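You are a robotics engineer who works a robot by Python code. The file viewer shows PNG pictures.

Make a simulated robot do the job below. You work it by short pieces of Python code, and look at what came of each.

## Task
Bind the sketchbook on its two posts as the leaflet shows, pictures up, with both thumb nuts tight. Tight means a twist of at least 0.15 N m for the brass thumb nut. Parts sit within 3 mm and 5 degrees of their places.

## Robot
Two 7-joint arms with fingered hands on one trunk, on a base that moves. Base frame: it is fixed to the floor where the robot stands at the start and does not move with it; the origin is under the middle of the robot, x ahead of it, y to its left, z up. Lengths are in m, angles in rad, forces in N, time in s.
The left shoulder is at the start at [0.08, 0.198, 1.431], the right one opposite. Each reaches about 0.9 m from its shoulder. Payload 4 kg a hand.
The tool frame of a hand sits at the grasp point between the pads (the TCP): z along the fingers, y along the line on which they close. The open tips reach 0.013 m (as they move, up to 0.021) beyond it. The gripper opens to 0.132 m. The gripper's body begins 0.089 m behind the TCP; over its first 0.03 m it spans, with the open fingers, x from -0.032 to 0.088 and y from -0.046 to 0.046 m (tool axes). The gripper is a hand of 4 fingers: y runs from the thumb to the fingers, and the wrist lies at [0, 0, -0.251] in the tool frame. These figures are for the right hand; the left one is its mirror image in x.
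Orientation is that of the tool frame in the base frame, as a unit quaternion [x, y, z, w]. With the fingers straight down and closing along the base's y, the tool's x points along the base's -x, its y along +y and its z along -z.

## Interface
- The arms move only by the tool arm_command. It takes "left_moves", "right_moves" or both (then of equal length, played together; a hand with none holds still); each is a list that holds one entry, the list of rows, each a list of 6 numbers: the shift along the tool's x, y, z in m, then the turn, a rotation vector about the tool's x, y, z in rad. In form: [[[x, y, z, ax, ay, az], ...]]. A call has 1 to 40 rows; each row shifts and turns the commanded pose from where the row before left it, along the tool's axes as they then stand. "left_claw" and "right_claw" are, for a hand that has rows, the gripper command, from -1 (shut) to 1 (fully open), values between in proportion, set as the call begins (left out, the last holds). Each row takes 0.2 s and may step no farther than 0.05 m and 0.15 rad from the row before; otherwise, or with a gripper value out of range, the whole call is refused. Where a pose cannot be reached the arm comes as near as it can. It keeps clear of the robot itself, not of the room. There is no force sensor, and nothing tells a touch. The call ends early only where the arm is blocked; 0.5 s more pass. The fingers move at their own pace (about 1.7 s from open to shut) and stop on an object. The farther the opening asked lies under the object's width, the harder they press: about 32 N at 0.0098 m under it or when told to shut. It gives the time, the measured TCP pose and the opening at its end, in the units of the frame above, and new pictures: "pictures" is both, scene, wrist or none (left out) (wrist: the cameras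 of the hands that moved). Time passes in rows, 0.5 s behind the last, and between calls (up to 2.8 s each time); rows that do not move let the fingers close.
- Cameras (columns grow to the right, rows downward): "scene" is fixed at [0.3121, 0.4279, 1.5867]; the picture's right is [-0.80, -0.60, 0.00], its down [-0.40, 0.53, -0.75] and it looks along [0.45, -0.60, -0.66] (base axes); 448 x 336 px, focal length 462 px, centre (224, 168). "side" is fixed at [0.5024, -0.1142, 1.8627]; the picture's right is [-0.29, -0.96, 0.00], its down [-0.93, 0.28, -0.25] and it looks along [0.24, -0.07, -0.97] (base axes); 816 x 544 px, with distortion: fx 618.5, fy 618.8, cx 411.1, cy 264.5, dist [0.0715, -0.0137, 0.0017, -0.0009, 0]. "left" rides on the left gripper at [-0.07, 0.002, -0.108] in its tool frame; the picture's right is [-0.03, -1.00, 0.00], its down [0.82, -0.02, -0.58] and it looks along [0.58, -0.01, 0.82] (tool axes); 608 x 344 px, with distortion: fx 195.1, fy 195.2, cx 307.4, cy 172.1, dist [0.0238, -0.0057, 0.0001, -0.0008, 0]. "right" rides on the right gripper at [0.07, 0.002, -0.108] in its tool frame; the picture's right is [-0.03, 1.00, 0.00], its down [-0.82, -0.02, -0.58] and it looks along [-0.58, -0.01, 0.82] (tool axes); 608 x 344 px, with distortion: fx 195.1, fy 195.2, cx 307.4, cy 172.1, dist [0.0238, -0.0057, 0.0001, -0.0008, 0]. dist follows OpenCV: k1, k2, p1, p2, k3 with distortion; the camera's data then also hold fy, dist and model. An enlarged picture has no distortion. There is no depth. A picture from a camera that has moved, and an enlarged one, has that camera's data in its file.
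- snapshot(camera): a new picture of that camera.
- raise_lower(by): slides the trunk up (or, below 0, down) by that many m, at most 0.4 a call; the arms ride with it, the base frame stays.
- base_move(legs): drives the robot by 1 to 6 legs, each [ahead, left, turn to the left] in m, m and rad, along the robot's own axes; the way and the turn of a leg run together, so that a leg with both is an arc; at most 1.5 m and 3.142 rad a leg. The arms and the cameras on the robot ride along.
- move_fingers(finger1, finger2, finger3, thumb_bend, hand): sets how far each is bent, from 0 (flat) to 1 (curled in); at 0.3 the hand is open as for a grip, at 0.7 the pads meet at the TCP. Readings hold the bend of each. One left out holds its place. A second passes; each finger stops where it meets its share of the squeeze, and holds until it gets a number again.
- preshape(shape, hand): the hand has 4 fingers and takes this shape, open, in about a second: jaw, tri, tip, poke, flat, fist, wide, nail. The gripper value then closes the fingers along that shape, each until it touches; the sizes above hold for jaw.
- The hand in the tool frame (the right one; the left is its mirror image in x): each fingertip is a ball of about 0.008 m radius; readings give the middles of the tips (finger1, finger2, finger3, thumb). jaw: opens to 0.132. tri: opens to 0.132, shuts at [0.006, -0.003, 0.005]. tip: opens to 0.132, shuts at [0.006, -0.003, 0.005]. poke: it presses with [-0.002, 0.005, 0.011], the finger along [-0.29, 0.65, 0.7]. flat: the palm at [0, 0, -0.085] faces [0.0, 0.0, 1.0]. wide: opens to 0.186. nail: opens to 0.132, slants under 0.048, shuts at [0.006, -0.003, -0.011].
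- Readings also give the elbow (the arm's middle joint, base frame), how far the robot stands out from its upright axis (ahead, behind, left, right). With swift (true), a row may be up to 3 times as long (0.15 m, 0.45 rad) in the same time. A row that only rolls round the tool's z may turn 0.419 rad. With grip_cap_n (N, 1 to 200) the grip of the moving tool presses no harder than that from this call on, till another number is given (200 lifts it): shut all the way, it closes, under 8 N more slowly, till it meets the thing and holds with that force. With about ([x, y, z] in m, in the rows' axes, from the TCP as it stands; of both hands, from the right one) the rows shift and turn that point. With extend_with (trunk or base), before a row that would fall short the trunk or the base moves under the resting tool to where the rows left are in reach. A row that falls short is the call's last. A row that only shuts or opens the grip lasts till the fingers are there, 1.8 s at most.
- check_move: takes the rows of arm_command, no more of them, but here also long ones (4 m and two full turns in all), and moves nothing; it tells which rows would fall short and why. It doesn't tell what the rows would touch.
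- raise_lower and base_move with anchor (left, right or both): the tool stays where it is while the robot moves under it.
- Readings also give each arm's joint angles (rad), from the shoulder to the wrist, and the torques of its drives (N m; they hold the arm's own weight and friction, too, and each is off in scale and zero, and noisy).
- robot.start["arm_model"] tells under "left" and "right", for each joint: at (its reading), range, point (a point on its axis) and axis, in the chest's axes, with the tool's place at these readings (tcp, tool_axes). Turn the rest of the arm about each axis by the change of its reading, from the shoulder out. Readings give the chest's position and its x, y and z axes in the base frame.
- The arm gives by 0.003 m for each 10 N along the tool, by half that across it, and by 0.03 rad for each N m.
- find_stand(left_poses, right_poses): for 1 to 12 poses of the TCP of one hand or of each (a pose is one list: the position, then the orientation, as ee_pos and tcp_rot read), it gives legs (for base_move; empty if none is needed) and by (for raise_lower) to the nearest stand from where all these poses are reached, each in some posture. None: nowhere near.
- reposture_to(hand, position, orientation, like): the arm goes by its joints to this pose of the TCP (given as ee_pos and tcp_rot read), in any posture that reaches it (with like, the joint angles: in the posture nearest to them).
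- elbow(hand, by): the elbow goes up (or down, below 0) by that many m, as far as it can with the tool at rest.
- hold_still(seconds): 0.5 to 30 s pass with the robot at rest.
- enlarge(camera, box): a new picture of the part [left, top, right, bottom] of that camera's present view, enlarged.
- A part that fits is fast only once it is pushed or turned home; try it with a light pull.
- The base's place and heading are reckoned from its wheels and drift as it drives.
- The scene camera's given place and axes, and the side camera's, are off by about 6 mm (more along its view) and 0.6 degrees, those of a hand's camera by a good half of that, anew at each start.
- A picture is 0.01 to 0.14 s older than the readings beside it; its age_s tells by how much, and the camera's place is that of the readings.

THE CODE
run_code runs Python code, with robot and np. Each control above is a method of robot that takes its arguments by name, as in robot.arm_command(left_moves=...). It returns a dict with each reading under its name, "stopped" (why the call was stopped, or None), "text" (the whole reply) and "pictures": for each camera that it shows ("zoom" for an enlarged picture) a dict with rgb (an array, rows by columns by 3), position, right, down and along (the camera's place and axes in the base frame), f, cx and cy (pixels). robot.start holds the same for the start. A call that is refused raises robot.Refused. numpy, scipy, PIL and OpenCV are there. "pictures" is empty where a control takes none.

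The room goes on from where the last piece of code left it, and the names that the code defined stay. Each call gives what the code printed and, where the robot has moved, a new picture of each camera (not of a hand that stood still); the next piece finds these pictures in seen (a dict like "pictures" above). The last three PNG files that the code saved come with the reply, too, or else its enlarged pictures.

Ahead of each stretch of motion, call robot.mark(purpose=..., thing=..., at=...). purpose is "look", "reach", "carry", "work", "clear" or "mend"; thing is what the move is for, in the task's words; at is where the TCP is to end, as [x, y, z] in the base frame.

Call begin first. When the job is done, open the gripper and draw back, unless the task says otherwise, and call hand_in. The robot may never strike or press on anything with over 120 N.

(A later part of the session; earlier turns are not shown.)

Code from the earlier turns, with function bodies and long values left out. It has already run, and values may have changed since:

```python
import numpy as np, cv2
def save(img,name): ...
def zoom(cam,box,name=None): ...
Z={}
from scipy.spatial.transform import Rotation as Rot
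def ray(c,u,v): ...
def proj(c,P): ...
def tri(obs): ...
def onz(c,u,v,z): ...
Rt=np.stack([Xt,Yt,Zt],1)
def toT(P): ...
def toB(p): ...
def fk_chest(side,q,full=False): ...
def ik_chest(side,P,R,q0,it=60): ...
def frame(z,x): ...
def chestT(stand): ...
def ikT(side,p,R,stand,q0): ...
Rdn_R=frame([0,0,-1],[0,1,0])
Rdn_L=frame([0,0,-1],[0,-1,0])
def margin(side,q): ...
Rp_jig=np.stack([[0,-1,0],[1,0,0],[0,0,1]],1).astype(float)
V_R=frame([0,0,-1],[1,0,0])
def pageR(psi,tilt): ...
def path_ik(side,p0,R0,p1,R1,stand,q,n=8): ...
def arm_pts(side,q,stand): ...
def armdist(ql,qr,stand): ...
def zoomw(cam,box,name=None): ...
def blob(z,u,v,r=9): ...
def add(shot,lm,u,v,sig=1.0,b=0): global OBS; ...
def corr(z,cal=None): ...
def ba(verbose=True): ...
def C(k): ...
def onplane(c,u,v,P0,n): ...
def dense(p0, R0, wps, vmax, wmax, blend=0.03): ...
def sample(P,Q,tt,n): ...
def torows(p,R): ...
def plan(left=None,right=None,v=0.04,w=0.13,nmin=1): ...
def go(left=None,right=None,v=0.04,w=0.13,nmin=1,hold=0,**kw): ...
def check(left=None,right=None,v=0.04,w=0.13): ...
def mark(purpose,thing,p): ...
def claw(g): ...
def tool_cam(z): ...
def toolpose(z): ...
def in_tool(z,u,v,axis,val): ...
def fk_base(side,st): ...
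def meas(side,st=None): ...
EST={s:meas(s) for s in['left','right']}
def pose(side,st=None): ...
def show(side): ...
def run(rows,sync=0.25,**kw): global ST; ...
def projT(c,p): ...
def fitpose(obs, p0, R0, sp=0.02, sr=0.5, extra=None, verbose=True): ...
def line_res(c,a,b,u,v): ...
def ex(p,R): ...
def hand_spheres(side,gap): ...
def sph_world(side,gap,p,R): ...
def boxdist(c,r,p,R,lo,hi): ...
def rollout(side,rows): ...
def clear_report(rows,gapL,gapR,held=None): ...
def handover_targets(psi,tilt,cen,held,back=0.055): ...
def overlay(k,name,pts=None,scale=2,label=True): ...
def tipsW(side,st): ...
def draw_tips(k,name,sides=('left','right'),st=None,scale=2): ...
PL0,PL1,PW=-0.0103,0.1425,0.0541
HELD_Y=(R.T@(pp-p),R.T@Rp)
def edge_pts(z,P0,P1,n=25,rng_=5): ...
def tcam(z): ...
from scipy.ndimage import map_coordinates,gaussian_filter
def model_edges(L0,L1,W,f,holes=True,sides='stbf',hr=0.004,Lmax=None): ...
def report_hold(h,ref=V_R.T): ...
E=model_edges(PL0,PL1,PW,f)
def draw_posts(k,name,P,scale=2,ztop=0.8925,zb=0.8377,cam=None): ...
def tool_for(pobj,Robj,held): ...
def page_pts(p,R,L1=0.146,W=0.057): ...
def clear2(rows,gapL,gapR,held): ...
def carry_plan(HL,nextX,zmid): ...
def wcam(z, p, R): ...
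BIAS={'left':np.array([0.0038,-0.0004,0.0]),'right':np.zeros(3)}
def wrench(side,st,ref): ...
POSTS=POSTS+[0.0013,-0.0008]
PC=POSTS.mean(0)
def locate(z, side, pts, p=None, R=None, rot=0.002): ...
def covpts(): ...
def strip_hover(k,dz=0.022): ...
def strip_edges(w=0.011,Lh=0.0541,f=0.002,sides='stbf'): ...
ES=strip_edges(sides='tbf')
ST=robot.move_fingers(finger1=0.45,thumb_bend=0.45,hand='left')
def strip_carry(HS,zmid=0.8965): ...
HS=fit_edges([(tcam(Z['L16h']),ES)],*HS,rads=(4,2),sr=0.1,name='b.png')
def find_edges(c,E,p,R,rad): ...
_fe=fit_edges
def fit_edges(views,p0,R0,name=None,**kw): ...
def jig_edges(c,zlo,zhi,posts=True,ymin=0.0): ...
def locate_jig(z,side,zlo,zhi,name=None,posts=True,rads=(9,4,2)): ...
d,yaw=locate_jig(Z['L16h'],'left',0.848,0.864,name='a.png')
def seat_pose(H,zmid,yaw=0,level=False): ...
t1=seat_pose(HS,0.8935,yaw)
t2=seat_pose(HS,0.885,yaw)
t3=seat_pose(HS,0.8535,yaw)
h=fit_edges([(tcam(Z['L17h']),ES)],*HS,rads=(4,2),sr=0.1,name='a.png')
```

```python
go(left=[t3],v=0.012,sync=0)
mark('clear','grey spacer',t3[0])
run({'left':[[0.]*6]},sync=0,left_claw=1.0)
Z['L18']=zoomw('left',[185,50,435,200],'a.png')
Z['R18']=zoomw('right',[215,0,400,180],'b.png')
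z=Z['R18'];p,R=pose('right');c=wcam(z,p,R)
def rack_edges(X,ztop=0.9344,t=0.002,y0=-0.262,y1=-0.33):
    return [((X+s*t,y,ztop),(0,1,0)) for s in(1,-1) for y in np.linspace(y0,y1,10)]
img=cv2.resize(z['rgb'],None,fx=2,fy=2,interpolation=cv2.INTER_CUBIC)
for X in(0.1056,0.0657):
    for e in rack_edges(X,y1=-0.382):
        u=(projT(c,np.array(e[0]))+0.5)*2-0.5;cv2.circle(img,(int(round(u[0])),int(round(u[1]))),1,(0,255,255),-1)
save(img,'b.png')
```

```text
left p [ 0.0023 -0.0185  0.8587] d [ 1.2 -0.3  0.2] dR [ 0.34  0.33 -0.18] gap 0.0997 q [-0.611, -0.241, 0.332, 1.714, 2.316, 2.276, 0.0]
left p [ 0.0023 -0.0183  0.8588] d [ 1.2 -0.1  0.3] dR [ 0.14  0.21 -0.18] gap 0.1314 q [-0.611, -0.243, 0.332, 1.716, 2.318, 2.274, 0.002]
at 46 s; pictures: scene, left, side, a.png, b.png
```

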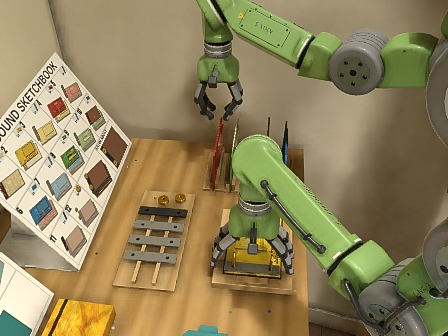

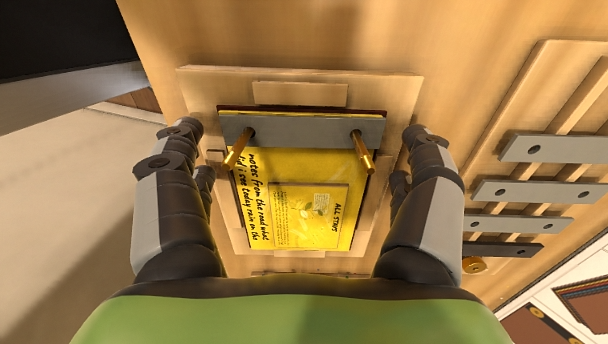

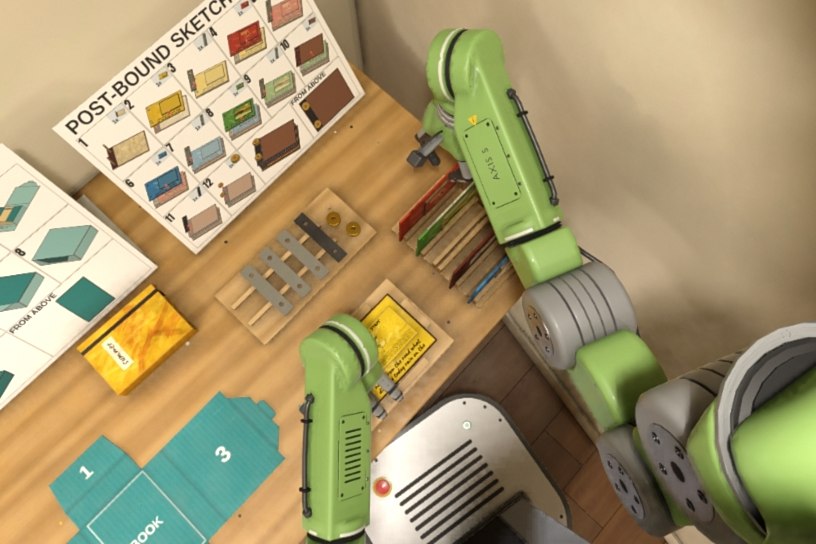

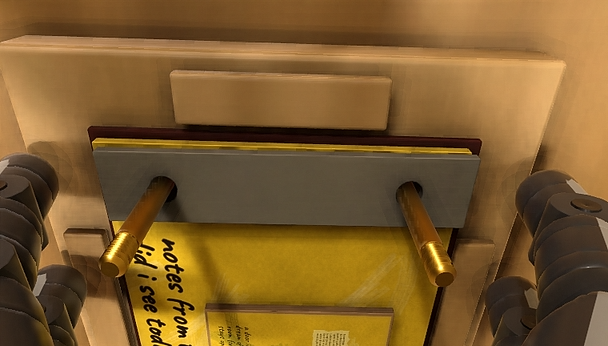

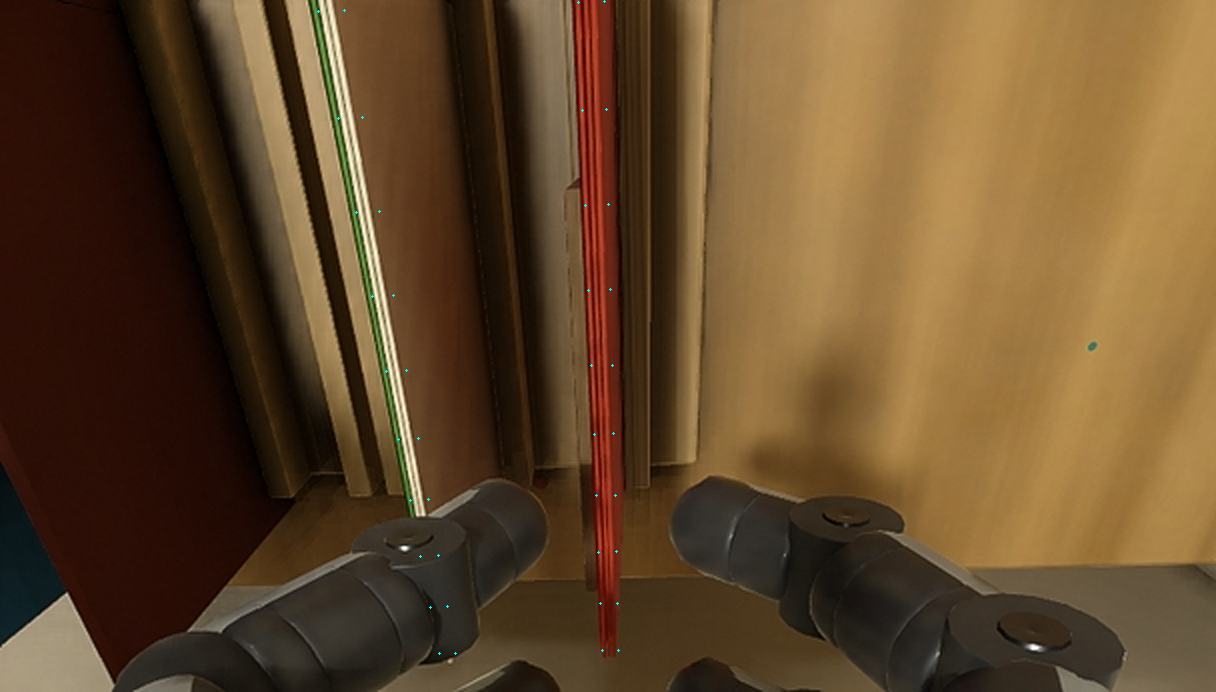

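```python
def pick_page(X,thing,z=0.9315,Y=-0.35):
    p,R=pose('left')
    mark('reach',thing,[X,Y,z])
    go(right=[([X,Y,z],Rdn_R)],left=[([p[0],p[1]-0.004,0.925],Rdn_L)],v=0.02,right_claw=claw(0.014),sync=0.15)
    run({'right':[[0.]*6]},right_claw=-1,grip_cap_n=200,sync=0.15)
    print(ST['right_fingertips'])
    return zoomw('right',[200,20,410,220],'a.png')
Z['R19']=pick_page(0.1052,'red page')
```

```text
left p [ 0.0008 -0.02    0.9247] d [-0.2  2.2 -0.3] dR [ 0.14  0.21 -0.14] gap 0.1314 q [-0.616, -0.321, 0.571, 1.733, 2.053, 2.628, -0.257]
right p [ 0.1044 -0.3502  0.9316] d [-0.8 -0.2  0.1] dR [ 0.16 -0.04  0.21] gap 0.0139 q [0.202, -0.15, 1.091, 0.81, 2.382, 2.175, 1.958]
right p [ 0.1043 -0.3496  0.9322] d [-0.8  0.5  0.7] dR [-0.04  0.26  0.08] gap 0.0032 q [0.199, -0.147, 1.091, 0.803, 2.374, 2.18, 1.958]
[[0.0182, 0.0078, 0.0041], [-0.0176, 0.0073, 0.0039], [-0.018, -0.0064, 0.0034], [0.0181, -0.0049, 0.003]]
at 49 s; pictures: scene, right, left, side, a.png
```

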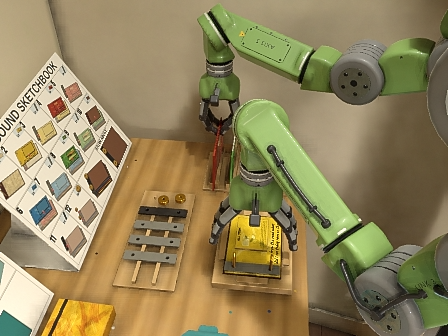

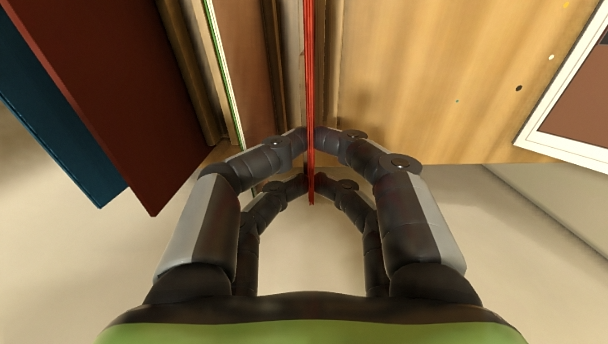

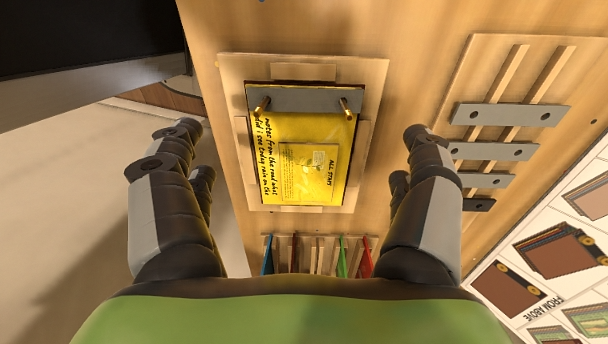

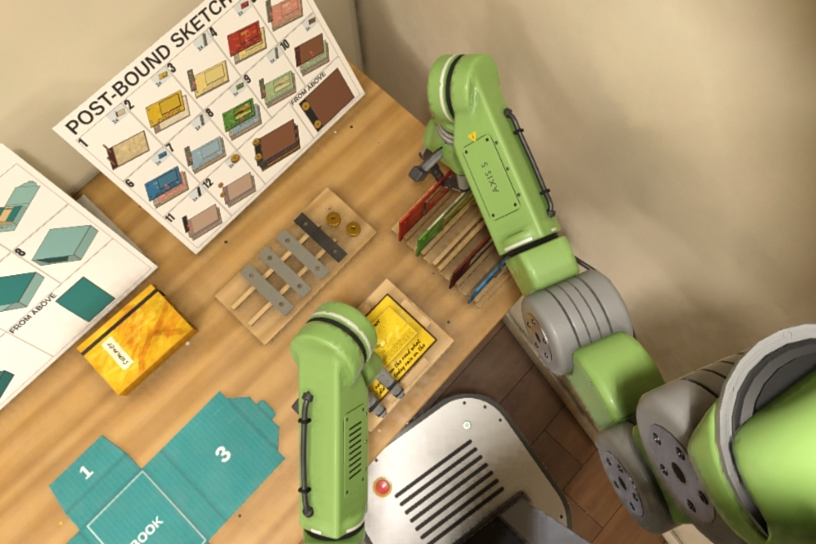

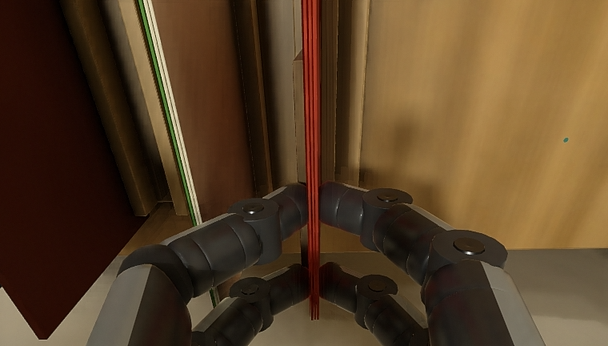

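```python
def to_handover(held,thing,psi=-17,tilt=-5,cen=(0.14,-0.15,1.018),zlift=1.055,do=True):
    tr,tl=handover_targets(psi,tilt,cen,held,back=0.062)
    p,R=pose('right');pl,Rl=pose('left')
    rw=[(p+[0,0,0.025],Rdn_R,0.018),([p[0],p[1]+0.004,zlift],Rdn_R,0.035),tr]
    Rm=Rot.from_rotvec(0.25*Rot.from_matrix(tl[1]@Rl.T).as_rotvec()).as_matrix()@Rl
    lw=[([pl[0]+0.01,pl[1]-0.01,0.975],Rm),tl]
    rows=plan(left=lw,right=rw);clear_report(rows,0.132,0.004,held);clear2(rows,0.132,0.004,None)
    r=robot.check_move(left_moves=[rows['left']],right_moves=[rows['right']]);print(len(rows['left']),r['text'][:120])
    if do and 'every row is in reach' in r['text']:
        mark('carry',thing,tr[0]);run(rows,sync=0.15);return True
HELD_P=(HELD_Y[0]+np.array([0.007,0,0]),HELD_Y[1])
print(HELD_P)
to_handover(HELD_P,'red page',do=False)
```

```text
(array([0.1094, 0.0136, 0.0481]), array([[-0.9998,  0.0032,  0.0177],
       [-0.0179, -0.2731, -0.9618],
       [ 0.0018, -0.962 ,  0.2731]]))
hand-hand 0.035  left-page 0.041  left-rack 0.089  left lowest 0.911 right-wall 0.066
hand-hand 0.035 left-rack 0.089 right-rack -0.009 right-wall 0.066
 posts [0.045 0.048 0.051 0.055 0.058 0.063 0.066 0.069 0.073 0.076 0.078 0.078 0.077 0.076] 0.03521800584563061
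15 every row is in reach
left fingertips at the last pose, as now bent (base frame): [[0.732, -0.067, 0.939], [0.741, -0.10
at 49 s; pictures: scene, side
```

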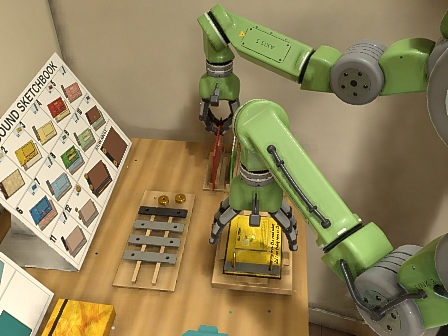

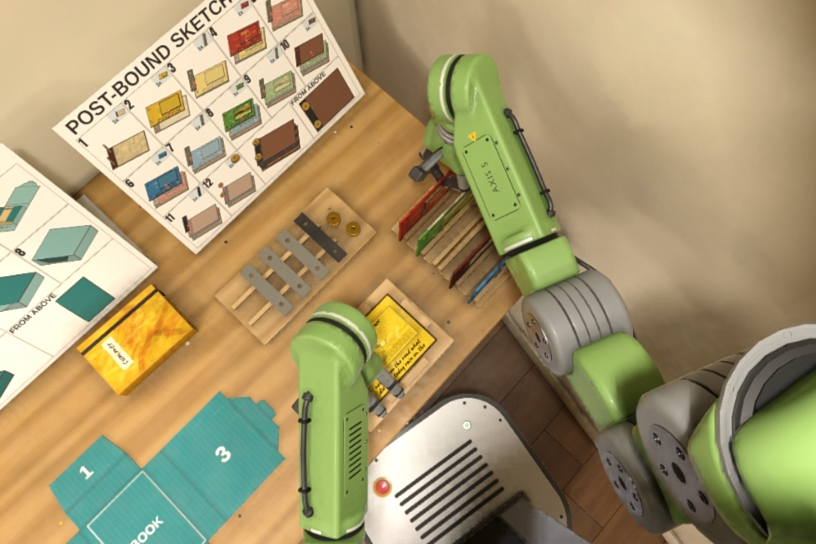

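```python
to_handover(HELD_P,'red page')
def page_in_left(z,held,E,name='a.png',rads=(10,5,2.5,2)):
    p,R=pose('right');pl,Rl=pose('left');po,Ro=p+R@held[0],R@held[1]
    h=fit_edges([(tcam(z),E)],Rl.T@(po-pl),Rl.T@Ro,rads=rads,sp=0.01,sr=0.1,name=name);report_hold(h);return h
Z['L20']=zoomw('left',[232,62,392,220])
h=page_in_left(Z['L20'],HELD_P,E)
Z['R20']=zoomw('right',[200,20,410,220],'b.png')
```

```text
hand-hand 0.035  left-page 0.041  left-rack 0.089  left lowest 0.911 right-wall 0.066
hand-hand 0.035 left-rack 0.089 right-rack -0.009 right-wall 0.066
 posts [0.045 0.048 0.051 0.055 0.058 0.063 0.066 0.069 0.073 0.076 0.078 0.078 0.077 0.076] 0.03521800584563061
15 every row is in reach
left fingertips at the last pose, as now bent (base frame): [[0.732, -0.067, 0.939], [0.741, -0.10
left p [ 0.0866 -0.1078  1.0118] d [-1.8 -0.3 -0.8] dR [ 0.39  0.18 -0.01] gap 0.1314 q [-1.124, -0.234, -0.002, 1.681, 1.056, 1.248, 1.412]
right p [ 0.1222 -0.1984  1.0699] d [-1.1 -1.7  2.3] dR [-0.01 -0.15  0.1 ] gap 0.0029 q [-0.133, -0.042, 1.541, 0.384, 1.871, 2.88, 2.04]
edges 112 median px 0.13 inliers 91
origin in tool (mm) [-36.79  -0.45  64.63] turn (deg, tool axes) [ 0.52 -0.   -0.51]
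at 53 s; pictures: scene, right, left, side, a.png, b.png
```

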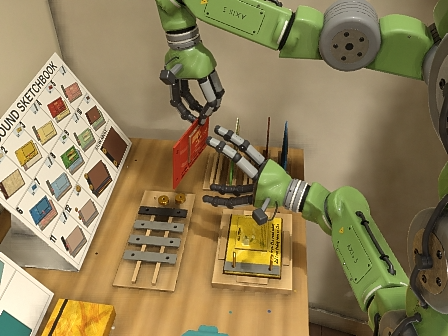

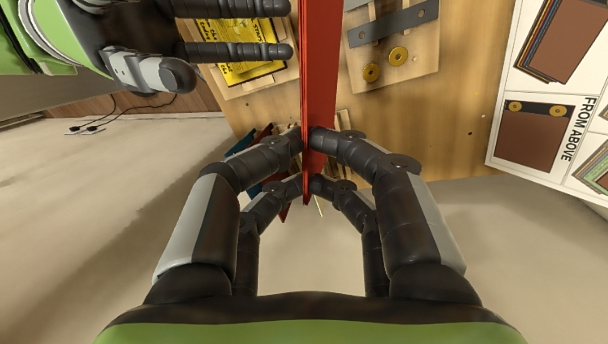

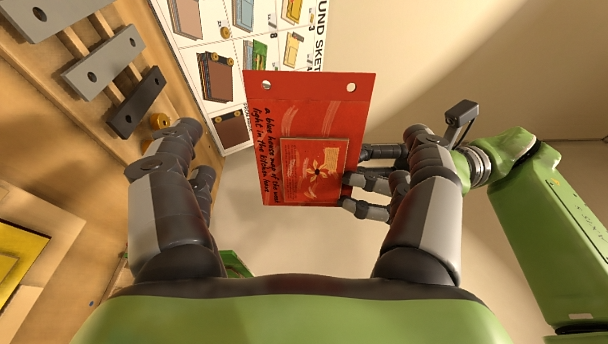

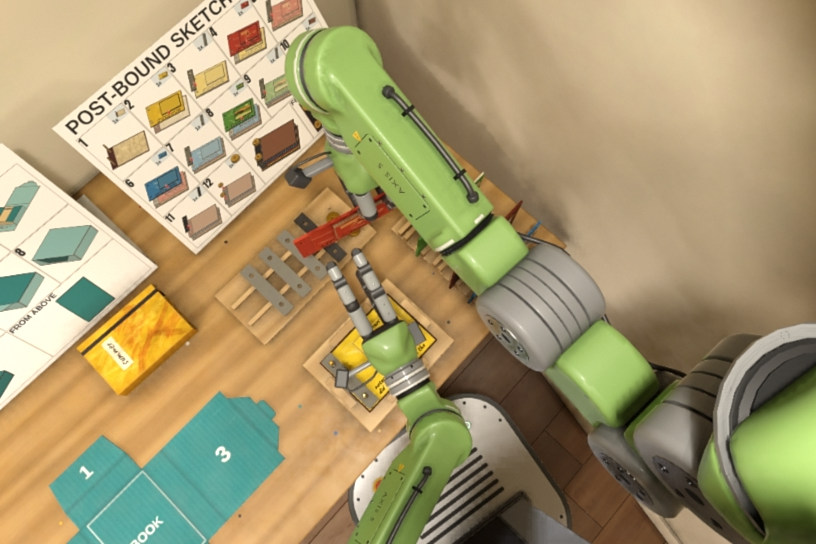

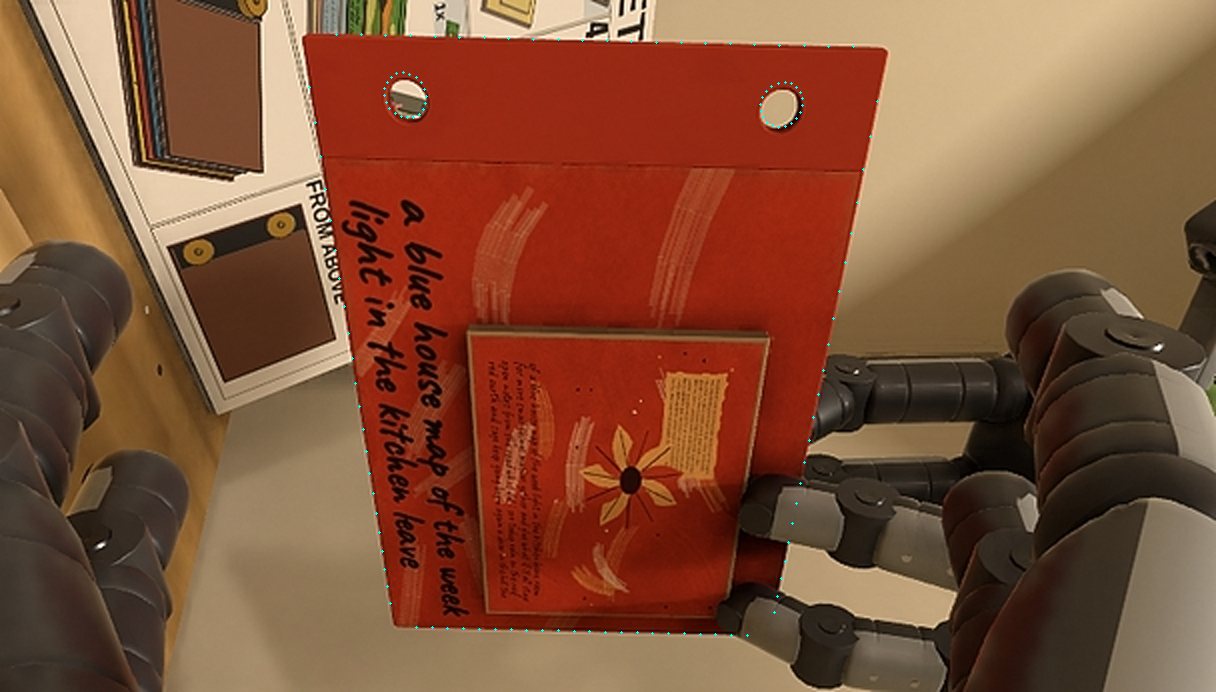

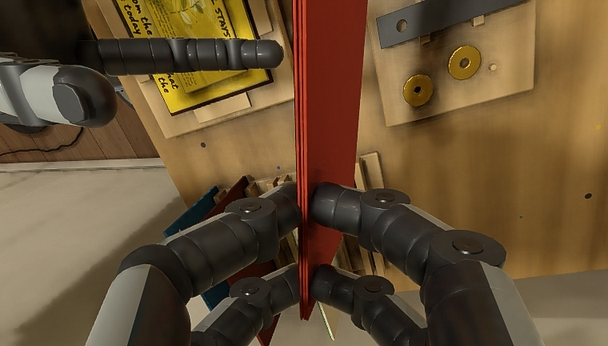

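```python
def model_edges(L0,L1,W,f,hr=0.004):
    E=[]
    for t in np.linspace(0.06,0.94,22):
        w=-W+2*W*t;l=L0+(L1-L0)*t
        E+=[((L0,w,-f),(0,1,0)),((L1,w,f),(0,1,0)),((l,W,f),(1,0,0)),((l,-W,f),(1,0,0))]
    for y in(0.036,-0.036):
        for a in np.linspace(0,2*np.pi,20,endpoint=False): E.append(((hr*np.cos(a),y+hr*np.sin(a),f),(-np.sin(a),np.cos(a),0)))
    return E
E=model_edges(PL0,PL1,PW,0.002)
h=fit_edges([(tcam(Z['L20']),E)],*h,rads=(3,2),sp=0.01,sr=0.1);report_hold(h)
def take_page(h,thing,E,zt=0.0048,cap=12):
    pl,Rl=pose('left');po,Ro=pl+Rl@h[0],Rl@h[1]
    tl=(po+Ro@[0.0345,0,zt],Ro@V_R)
    p,R=pose('right');rows=plan(left=[tl],v=0.02);clear_report(rows,0.132,0.004,(R.T@(po-p),R.T@Ro))
    mark('reach',thing,tl[0]);run(rows,sync=0,left_claw=claw(0.128))
    z=zoomw('left',[160,60,460,260]);h1=fit_edges([(tcam(z),E)],-V_R.T@np.array([0.0345,0,zt]),V_R.T,rads=(6,3,2));report_hold(h1)
    if abs(h1[0][2]-zt)>0.0018 or abs(h1[0][1])>0.004: print('not closing');return h1
    run({'left':[[0.]*6]},sync=0,left_claw=-1,grip_cap_n=cap)
    print(ST['left_fingertips'])
    z=zoomw('left',[160,60,460,260]);h1=fit_edges([(tcam(z),E)],*h1,rads=(6,3,2),name='a.png');report_hold(h1)
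    return h1
h1=take_page(h,'red page',E)
zoomw('right',[200,0,420,130],'b.png');
```

```text
edges 122 median px 0.15 inliers 92
origin in tool (mm) [-36.24  -0.48  64.43] turn (deg, tool axes) [ 0.41 -0.3  -0.48]
hand-hand 0.021  left-page 0.007  left-rack 0.080  left lowest 0.930 right-wall 0.216
left p [ 0.1468 -0.1236  1.0175] d [ 1.3 -0.2 -0.9] dR [0.03 0.42 0.28] gap 0.1289 q [-0.941, -0.138, 0.009, 1.6, 1.091, 1.04, 1.508]
edges 120 median px 0.14 inliers 100
origin in tool (mm) [-32.81   0.95   3.38] turn (deg, tool axes) [0.06 0.31 0.36]
left p [ 0.1467 -0.1234  1.0174] d [ 1.1  0.  -1. ] dR [0.03 0.42 0.28] gap 0.1056 q [-0.941, -0.138, 0.009, 1.599, 1.091, 1.04, 1.506]
[[-0.0183, 0.0578, 0.0055], [0.018, 0.0581, 0.0046], [0.0181, -0.0615, 0.0059], [-0.0177, -0.062, 0.0062]]
edges 116 median px 0.16 inliers 94
origin in tool (mm) [-33.05   0.56   2.45] turn (deg, tool axes) [-0.33  0.13  0.46]
at 55 s; pictures: scene, left, side, a.png, b.png
```

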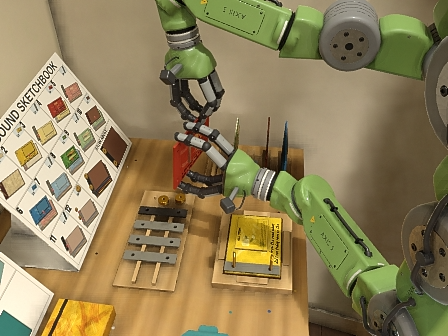

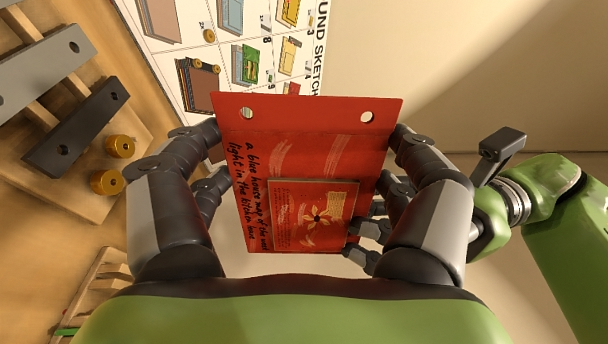

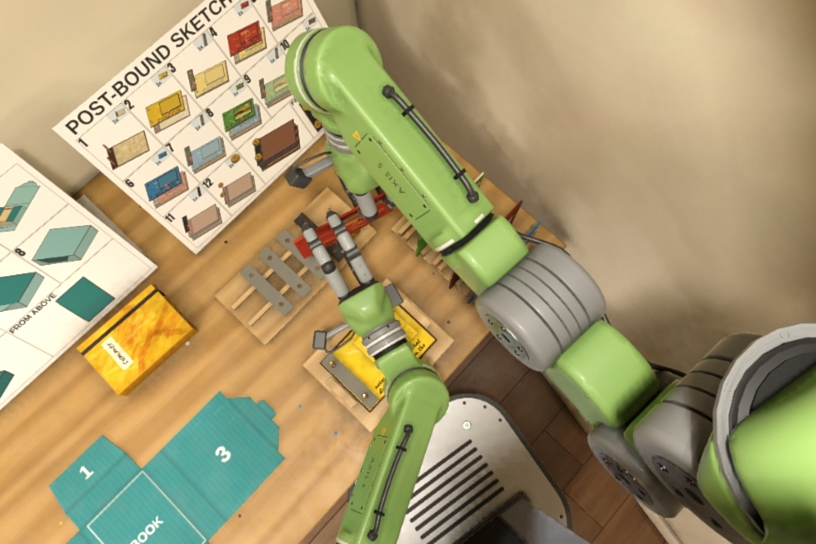

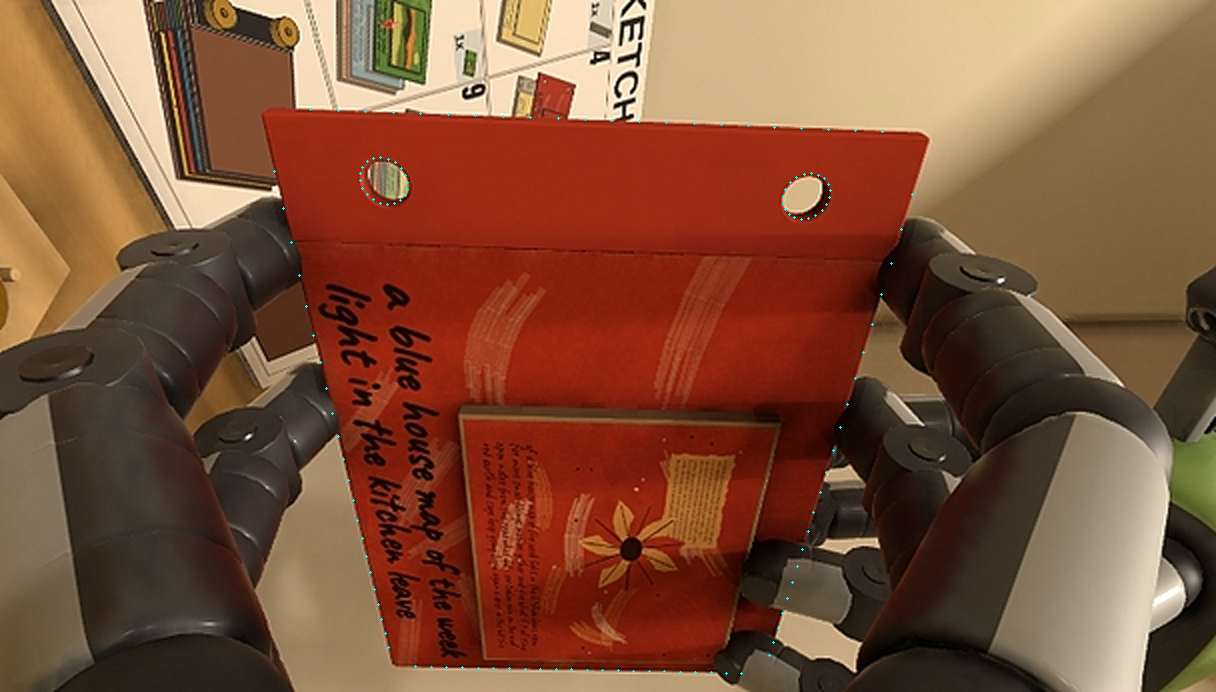

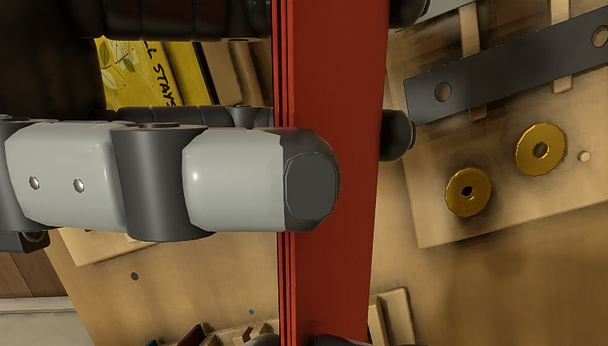

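```python
def carry_plan(HL,nextp,zmid):
    p,R=pose('left');po,Ro=p+R@HL[0],R@HL[1];B=BIAS['left']
    w1=tool_for(po-0.017*Ro[:,1]-0.022*Ro[:,0]+0.002*Ro[:,2],Ro,HL)
    w2=tool_for(np.array([PC[0]+0.012,PC[1]-0.002,0.948])-B,Rp_jig,HL)
    w3=tool_for(np.array([PC[0],PC[1],zmid])-B,Rp_jig,HL)
    pr,Rr=pose('right')
    if nextp is None: right=None
    else:
        n=np.array(nextp);Rn=Rdn_R
        right=[(pr+0.015*Ro[:,0]+[0,0,0.002],Rr,0.009),([0.6*n[0]+0.4*pr[0],0.85*n[1]+0.15*pr[1],1.04],Rn,0.018),(n,Rn,0.018)]
    return [w1+(0.018,),w2,w3+(0.02,)],right
def release_and_carry(h1,E,thing,nextp,zmid=0.8965):
    mark('clear',thing,pose('right')[0])
    run({'right':[[0.]*6]},right_claw=claw(0.02),sync=0.15)
    z=zoomw('left',[160,60,460,260]);H=fit_edges([(tcam(z),E)],*h1,rads=(12,6,3,2),sr=0.08);report_hold(H);print(ST['left_finger_gap'])
    lw,rw=carry_plan(H,nextp,zmid);rows=plan(left=lw,right=rw);clear2(rows,0.106,0.02,H)
    r=robot.check_move(**{s+'_moves':[x] for s,x in rows.items()});print(r['text'][:60])
    if 'every row is in reach' not in r['text']: print(r['text']);return H
    mark('carry',thing,lw[-1][0]);e=EST['right'];run(rows,sync=0.1)
    z=zoomw('left',[160,60,460,260]);H=fit_edges([(tcam(z),E)],*H,rads=(6,3,2),name='b.png');report_hold(H)
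    return H
HL=release_and_carry(h1,E,'red page',[-0.0545,-0.343,0.98])
Z['L22h']=zoomw('left',[222,65,392,145])
d,yaw=locate_jig(Z['L22h'],'left',0.85,0.86,posts=False,name='a.png')
```

```text
right p [ 0.1224 -0.1987  1.0699] d [-0.7 -1.7  2. ] dR [ 0.1  -0.09  0.08] gap 0.0195 q [-0.131, -0.042, 1.543, 0.384, 1.871, 2.88, 2.039]
edges 117 median px 0.17 inliers 94
origin in tool (mm) [-33.09   0.66   2.57] turn (deg, tool axes) [-0.58  0.95  0.42]
0.1033
hand-hand 0.023 left-rack 0.013 right-rack 0.023 right-wall 0.039
 right-page [0.004 0.004 0.004 0.004 0.007 0.009 0.011 0.009 0.008 0.011 0.017 0.024 0.031 0.039 0.046 0.054] 0.0036955791566092595
 posts [0.043 0.044 0.044 0.045 0.046 0.048 0.044 0.04  0.032 0.025 0.02  0.012 0.009 0.007] 0.0065464205292060824
every row is in reach
left fingertips at the last pose, as n
left p [-0.0005 -0.0339  0.904 ] d [-0.3 -0.8  3.4] dR [0.25 0.34 0.2 ] gap 0.1033 q [-0.658, -0.311, 0.595, 1.639, 2.129, 2.512, -0.115]
right p [-0.0539 -0.3408  0.9811] d [0.6 2.2 1.1] dR [-0.11  0.2  -0.05] gap 0.0195 q [0.389, -0.757, 1.295, 1.433, 2.084, 2.59, 1.48]
STOPPED stopped in row 20 (right hand): the arm was blocked (arm near the robot's body); the commanded pose is now the measured one
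edges 125 median px 0.15 inliers 101
origin in tool (mm) [-33.45   0.55   2.61] turn (deg, tool axes) [-0.86  0.79  0.37]
edges 28 median px 0.05 inliers 28
posts seen off by mm [-1.72 -0.12  1.13] yaw deg -0.1
at 61 s; pictures: scene, right, left, side, b.png, a.png
```

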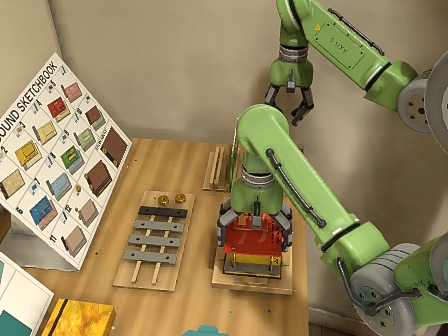

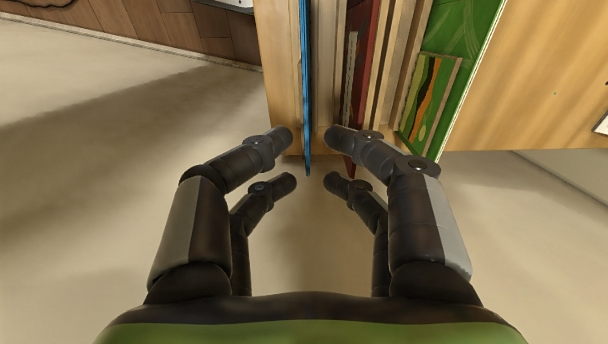

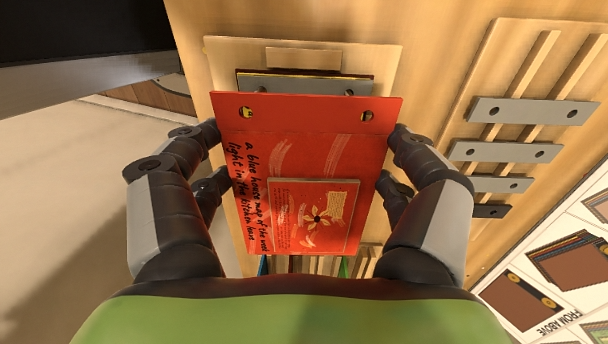

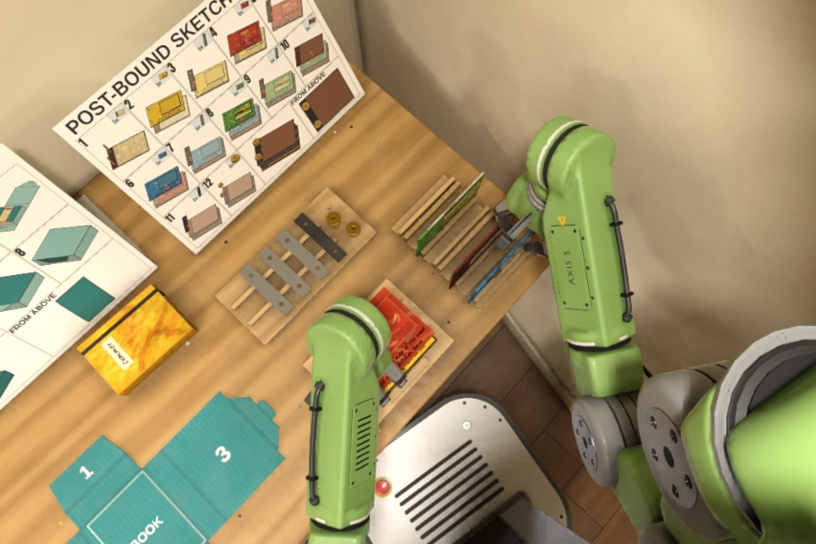

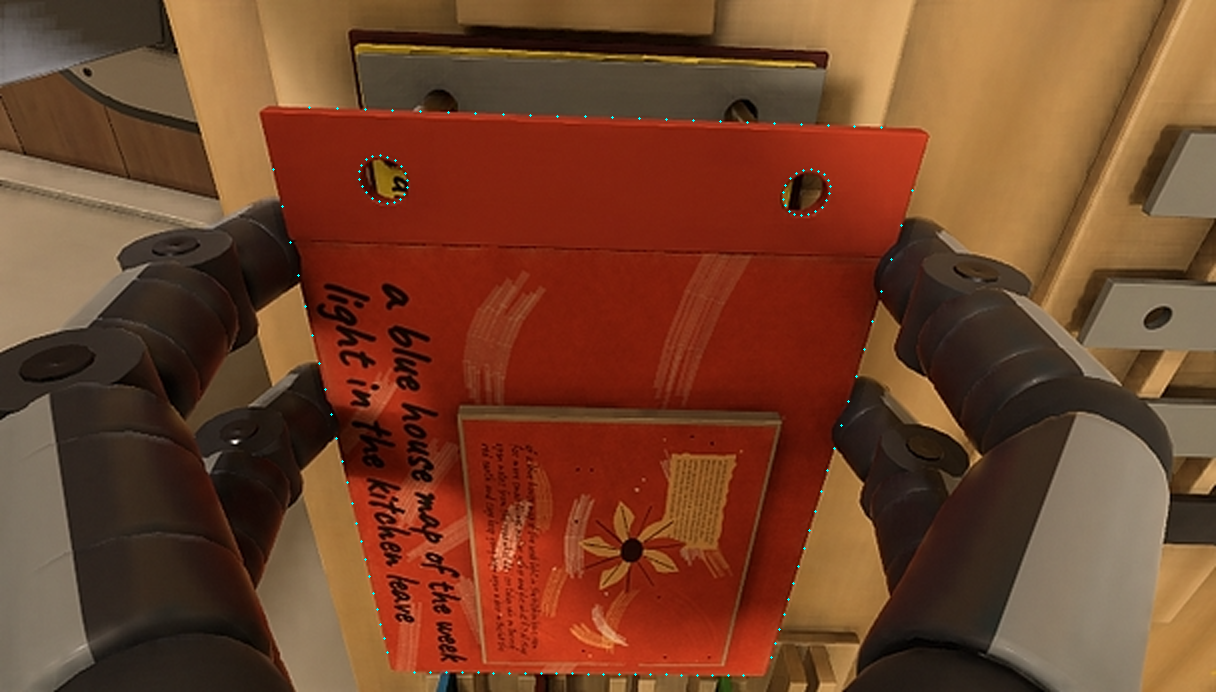

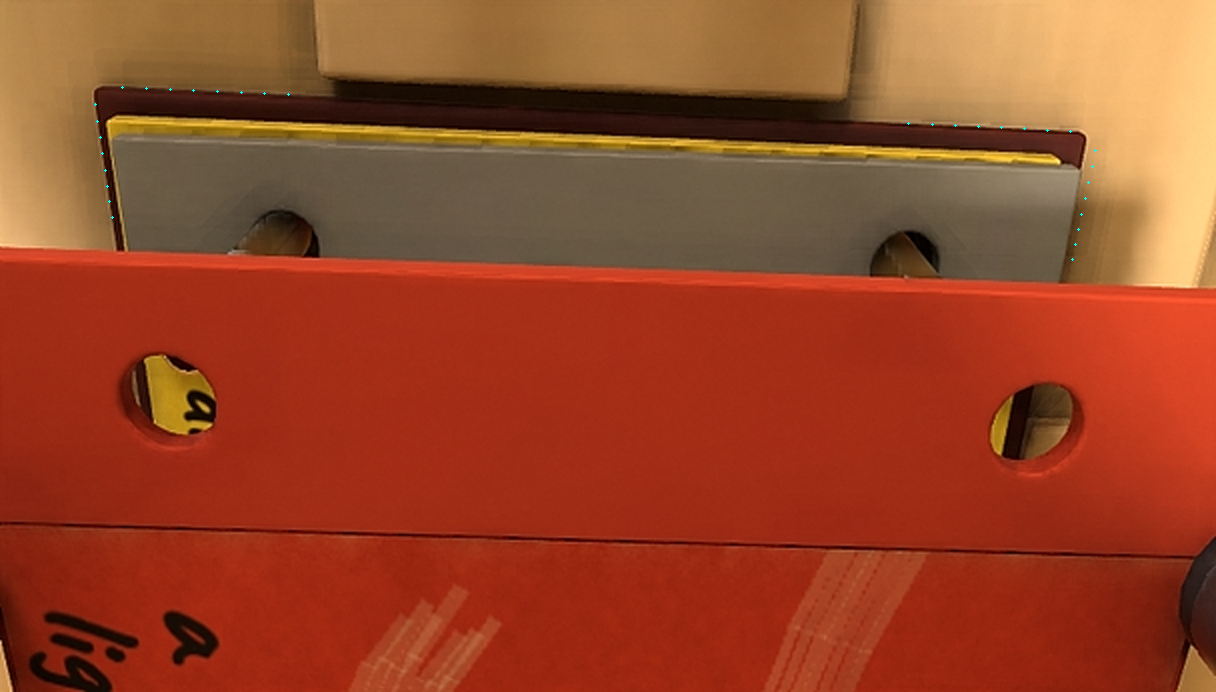

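```python
BIAS['left']=BIAS['left']-d;print(BIAS['left'])
t1=seat_pose(HL,0.894,yaw,level=True);t2=seat_pose(HL,0.885,yaw,level=True)
print(pose('left')[0],t1[0])
mark('carry','red page',seat_pose(HL,0.856,yaw,level=True)[0])
go(left=[t1+(0.003,),t2+(0.004,)],sync=0)
Z['L23h']=zoomw('left',[222,65,392,145],'a.png')
z=zoomw('left',[160,60,460,260]);h=fit_edges([(tcam(z),E)],*HL,rads=(6,3,2));report_hold(h)
```

```text
[ 0.0039 -0.0005 -0.0032]
[-0.0005 -0.0339  0.904 ] [-0.0021 -0.0336  0.8993]
left p [ 0.0008 -0.0321  0.8922] d [2.9 1.5 1.9] dR [-0.07 -0.17 -0.07] gap 0.1029 q [-0.661, -0.302, 0.534, 1.662, 2.192, 2.423, -0.054]
edges 126 median px 0.17 inliers 106
origin in tool (mm) [-33.36   0.69   2.02] turn (deg, tool axes) [-1.25  0.6   0.34]
at 63 s; pictures: scene, left, side, a.png
```

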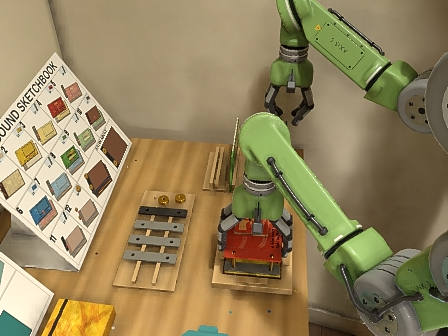

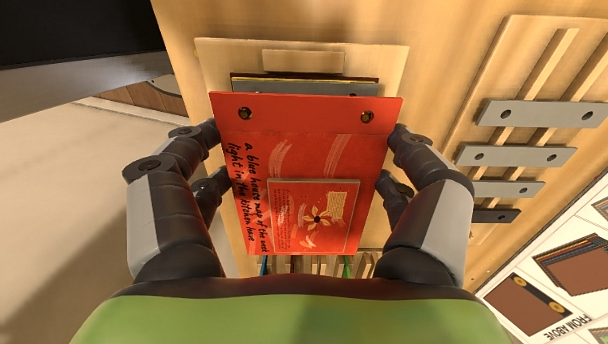

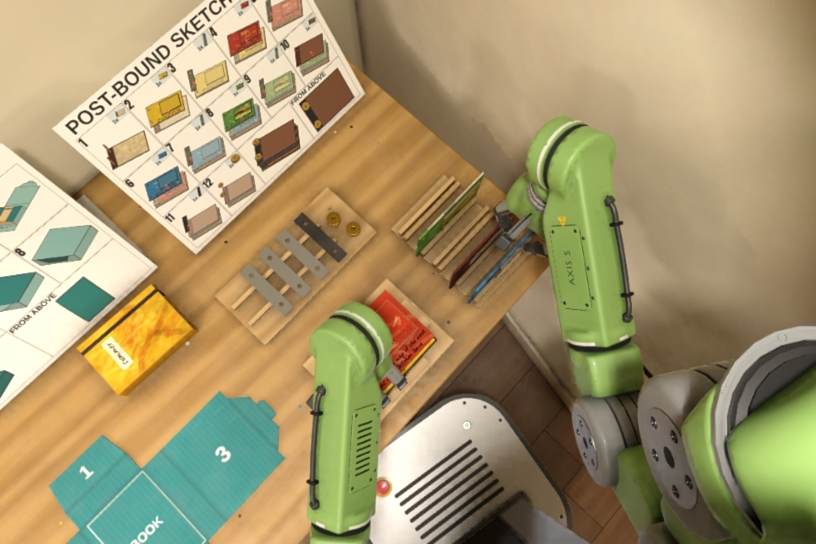

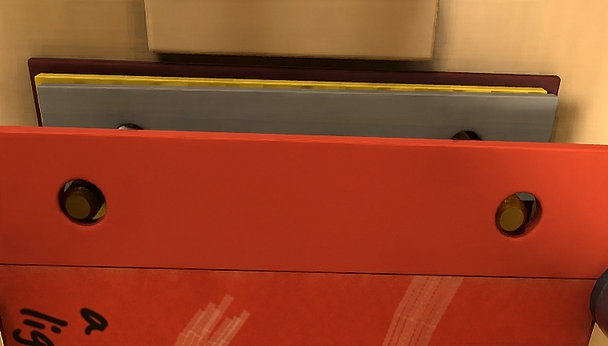

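```python
print('force',wrench('left',ST,Z['L22h']['st']))
d,yaw=locate_jig(Z['L23h'],'left',0.85,0.86,posts=False)
cn,cf=covpts()
def tips_vs_holes(z,uvn,uvf,H):
    # post tops in the tool frame from their spacing
    c=tcam(z);o,a=ray(c,*uvn);_,b=ray(c,*uvf);o=toT(o);a=Rt.T@a;b=Rt.T@b
    best=min(((abs(np.linalg.norm((o+a*(zz-o[2])/a[2])-(o+b*(zz-o[2])/b[2]))-0.072),zz) for zz in np.arange(-0.05,0.06,0.0001)))[1]
    A=o+a*(best-o[2])/a[2];B=o+b*(best-o[2])/b[2]
    print('tops in object frame (eL,eW,n) mm',(H[1].T@(A-H[0])*1000).round(1),(H[1].T@(B-H[0])*1000).round(1))
tips_vs_holes(Z['L23h'],(79,206),(511,216),h)
```

```text
force [-0.293  -1.0199 -0.6113]
edges 28 median px 0.06 inliers 26
posts seen off by mm [-0.54 -0.6   0.02] yaw deg 0.06
tops in object frame (eL,eW,n) mm [  1.7 -37.    0. ] [ 0.8 35.   1.6]
at 63 s; pictures: none, as the robot has not moved
```

```python
HL=h;BIAS['left']=BIAS['left']+[0.0008,0.0009,0.0041];print(BIAS['left'])
def lower_and_release(H,E,thing,zrel,yaw=0,level=True,box=[160,60,460,260]):
    ref=ST
    t2=seat_pose(H,0.8865,yaw,level);t3=seat_pose(H,zrel,yaw,level)
    mark('carry',thing,t3[0])
    p,R=pose('left')
    wp=([t2+(0.003,)] if p[2]>t2[0][2]+0.001 else [])+[t3+(0.011,)]
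    go(left=wp,sync=0);print('force',wrench('left',ST,ref))
    z=zoomw('left',box);hh=fit_edges([(tcam(z),E)],*H,rads=(8,4,2),name='b.png');report_hold(hh)
    mark('clear',thing,t3[0])
    run({'left':[[0.]*6]},sync=0,left_claw=claw(0.128))
    return zoomw('left',[185,50,435,200],'a.png')
Z['L24']=lower_and_release(HL,E,'red page',0.8575)
Z['Sc24']=zoom('scene',[218,238,292,294],'c.png');Z['Sc24']['cam']='scene'
```

```text
[0.0047 0.0004 0.0009]
left p [-0.0014 -0.0341  0.8594] d [1.3 0.3 1.1] dR [-0.06 -0.16 -0.13] gap 0.1028 q [-0.668, -0.272, 0.431, 1.653, 2.304, 2.255, 0.068]
force [-0.2234  2.8827  3.4899]
edges 118 median px 0.15 inliers 101
origin in tool (mm) [-33.41   0.78   1.96] turn (deg, tool axes) [-1.29  0.61  0.32]
left p [-0.0014 -0.0341  0.8596] d [1.3 0.3 1.3] dR [-0.2  -0.37 -0.13] gap 0.1289 q [-0.667, -0.274, 0.431, 1.653, 2.306, 2.255, 0.068]
at 66 s; pictures: scene, left, side, b.png, a.png, c.png
```

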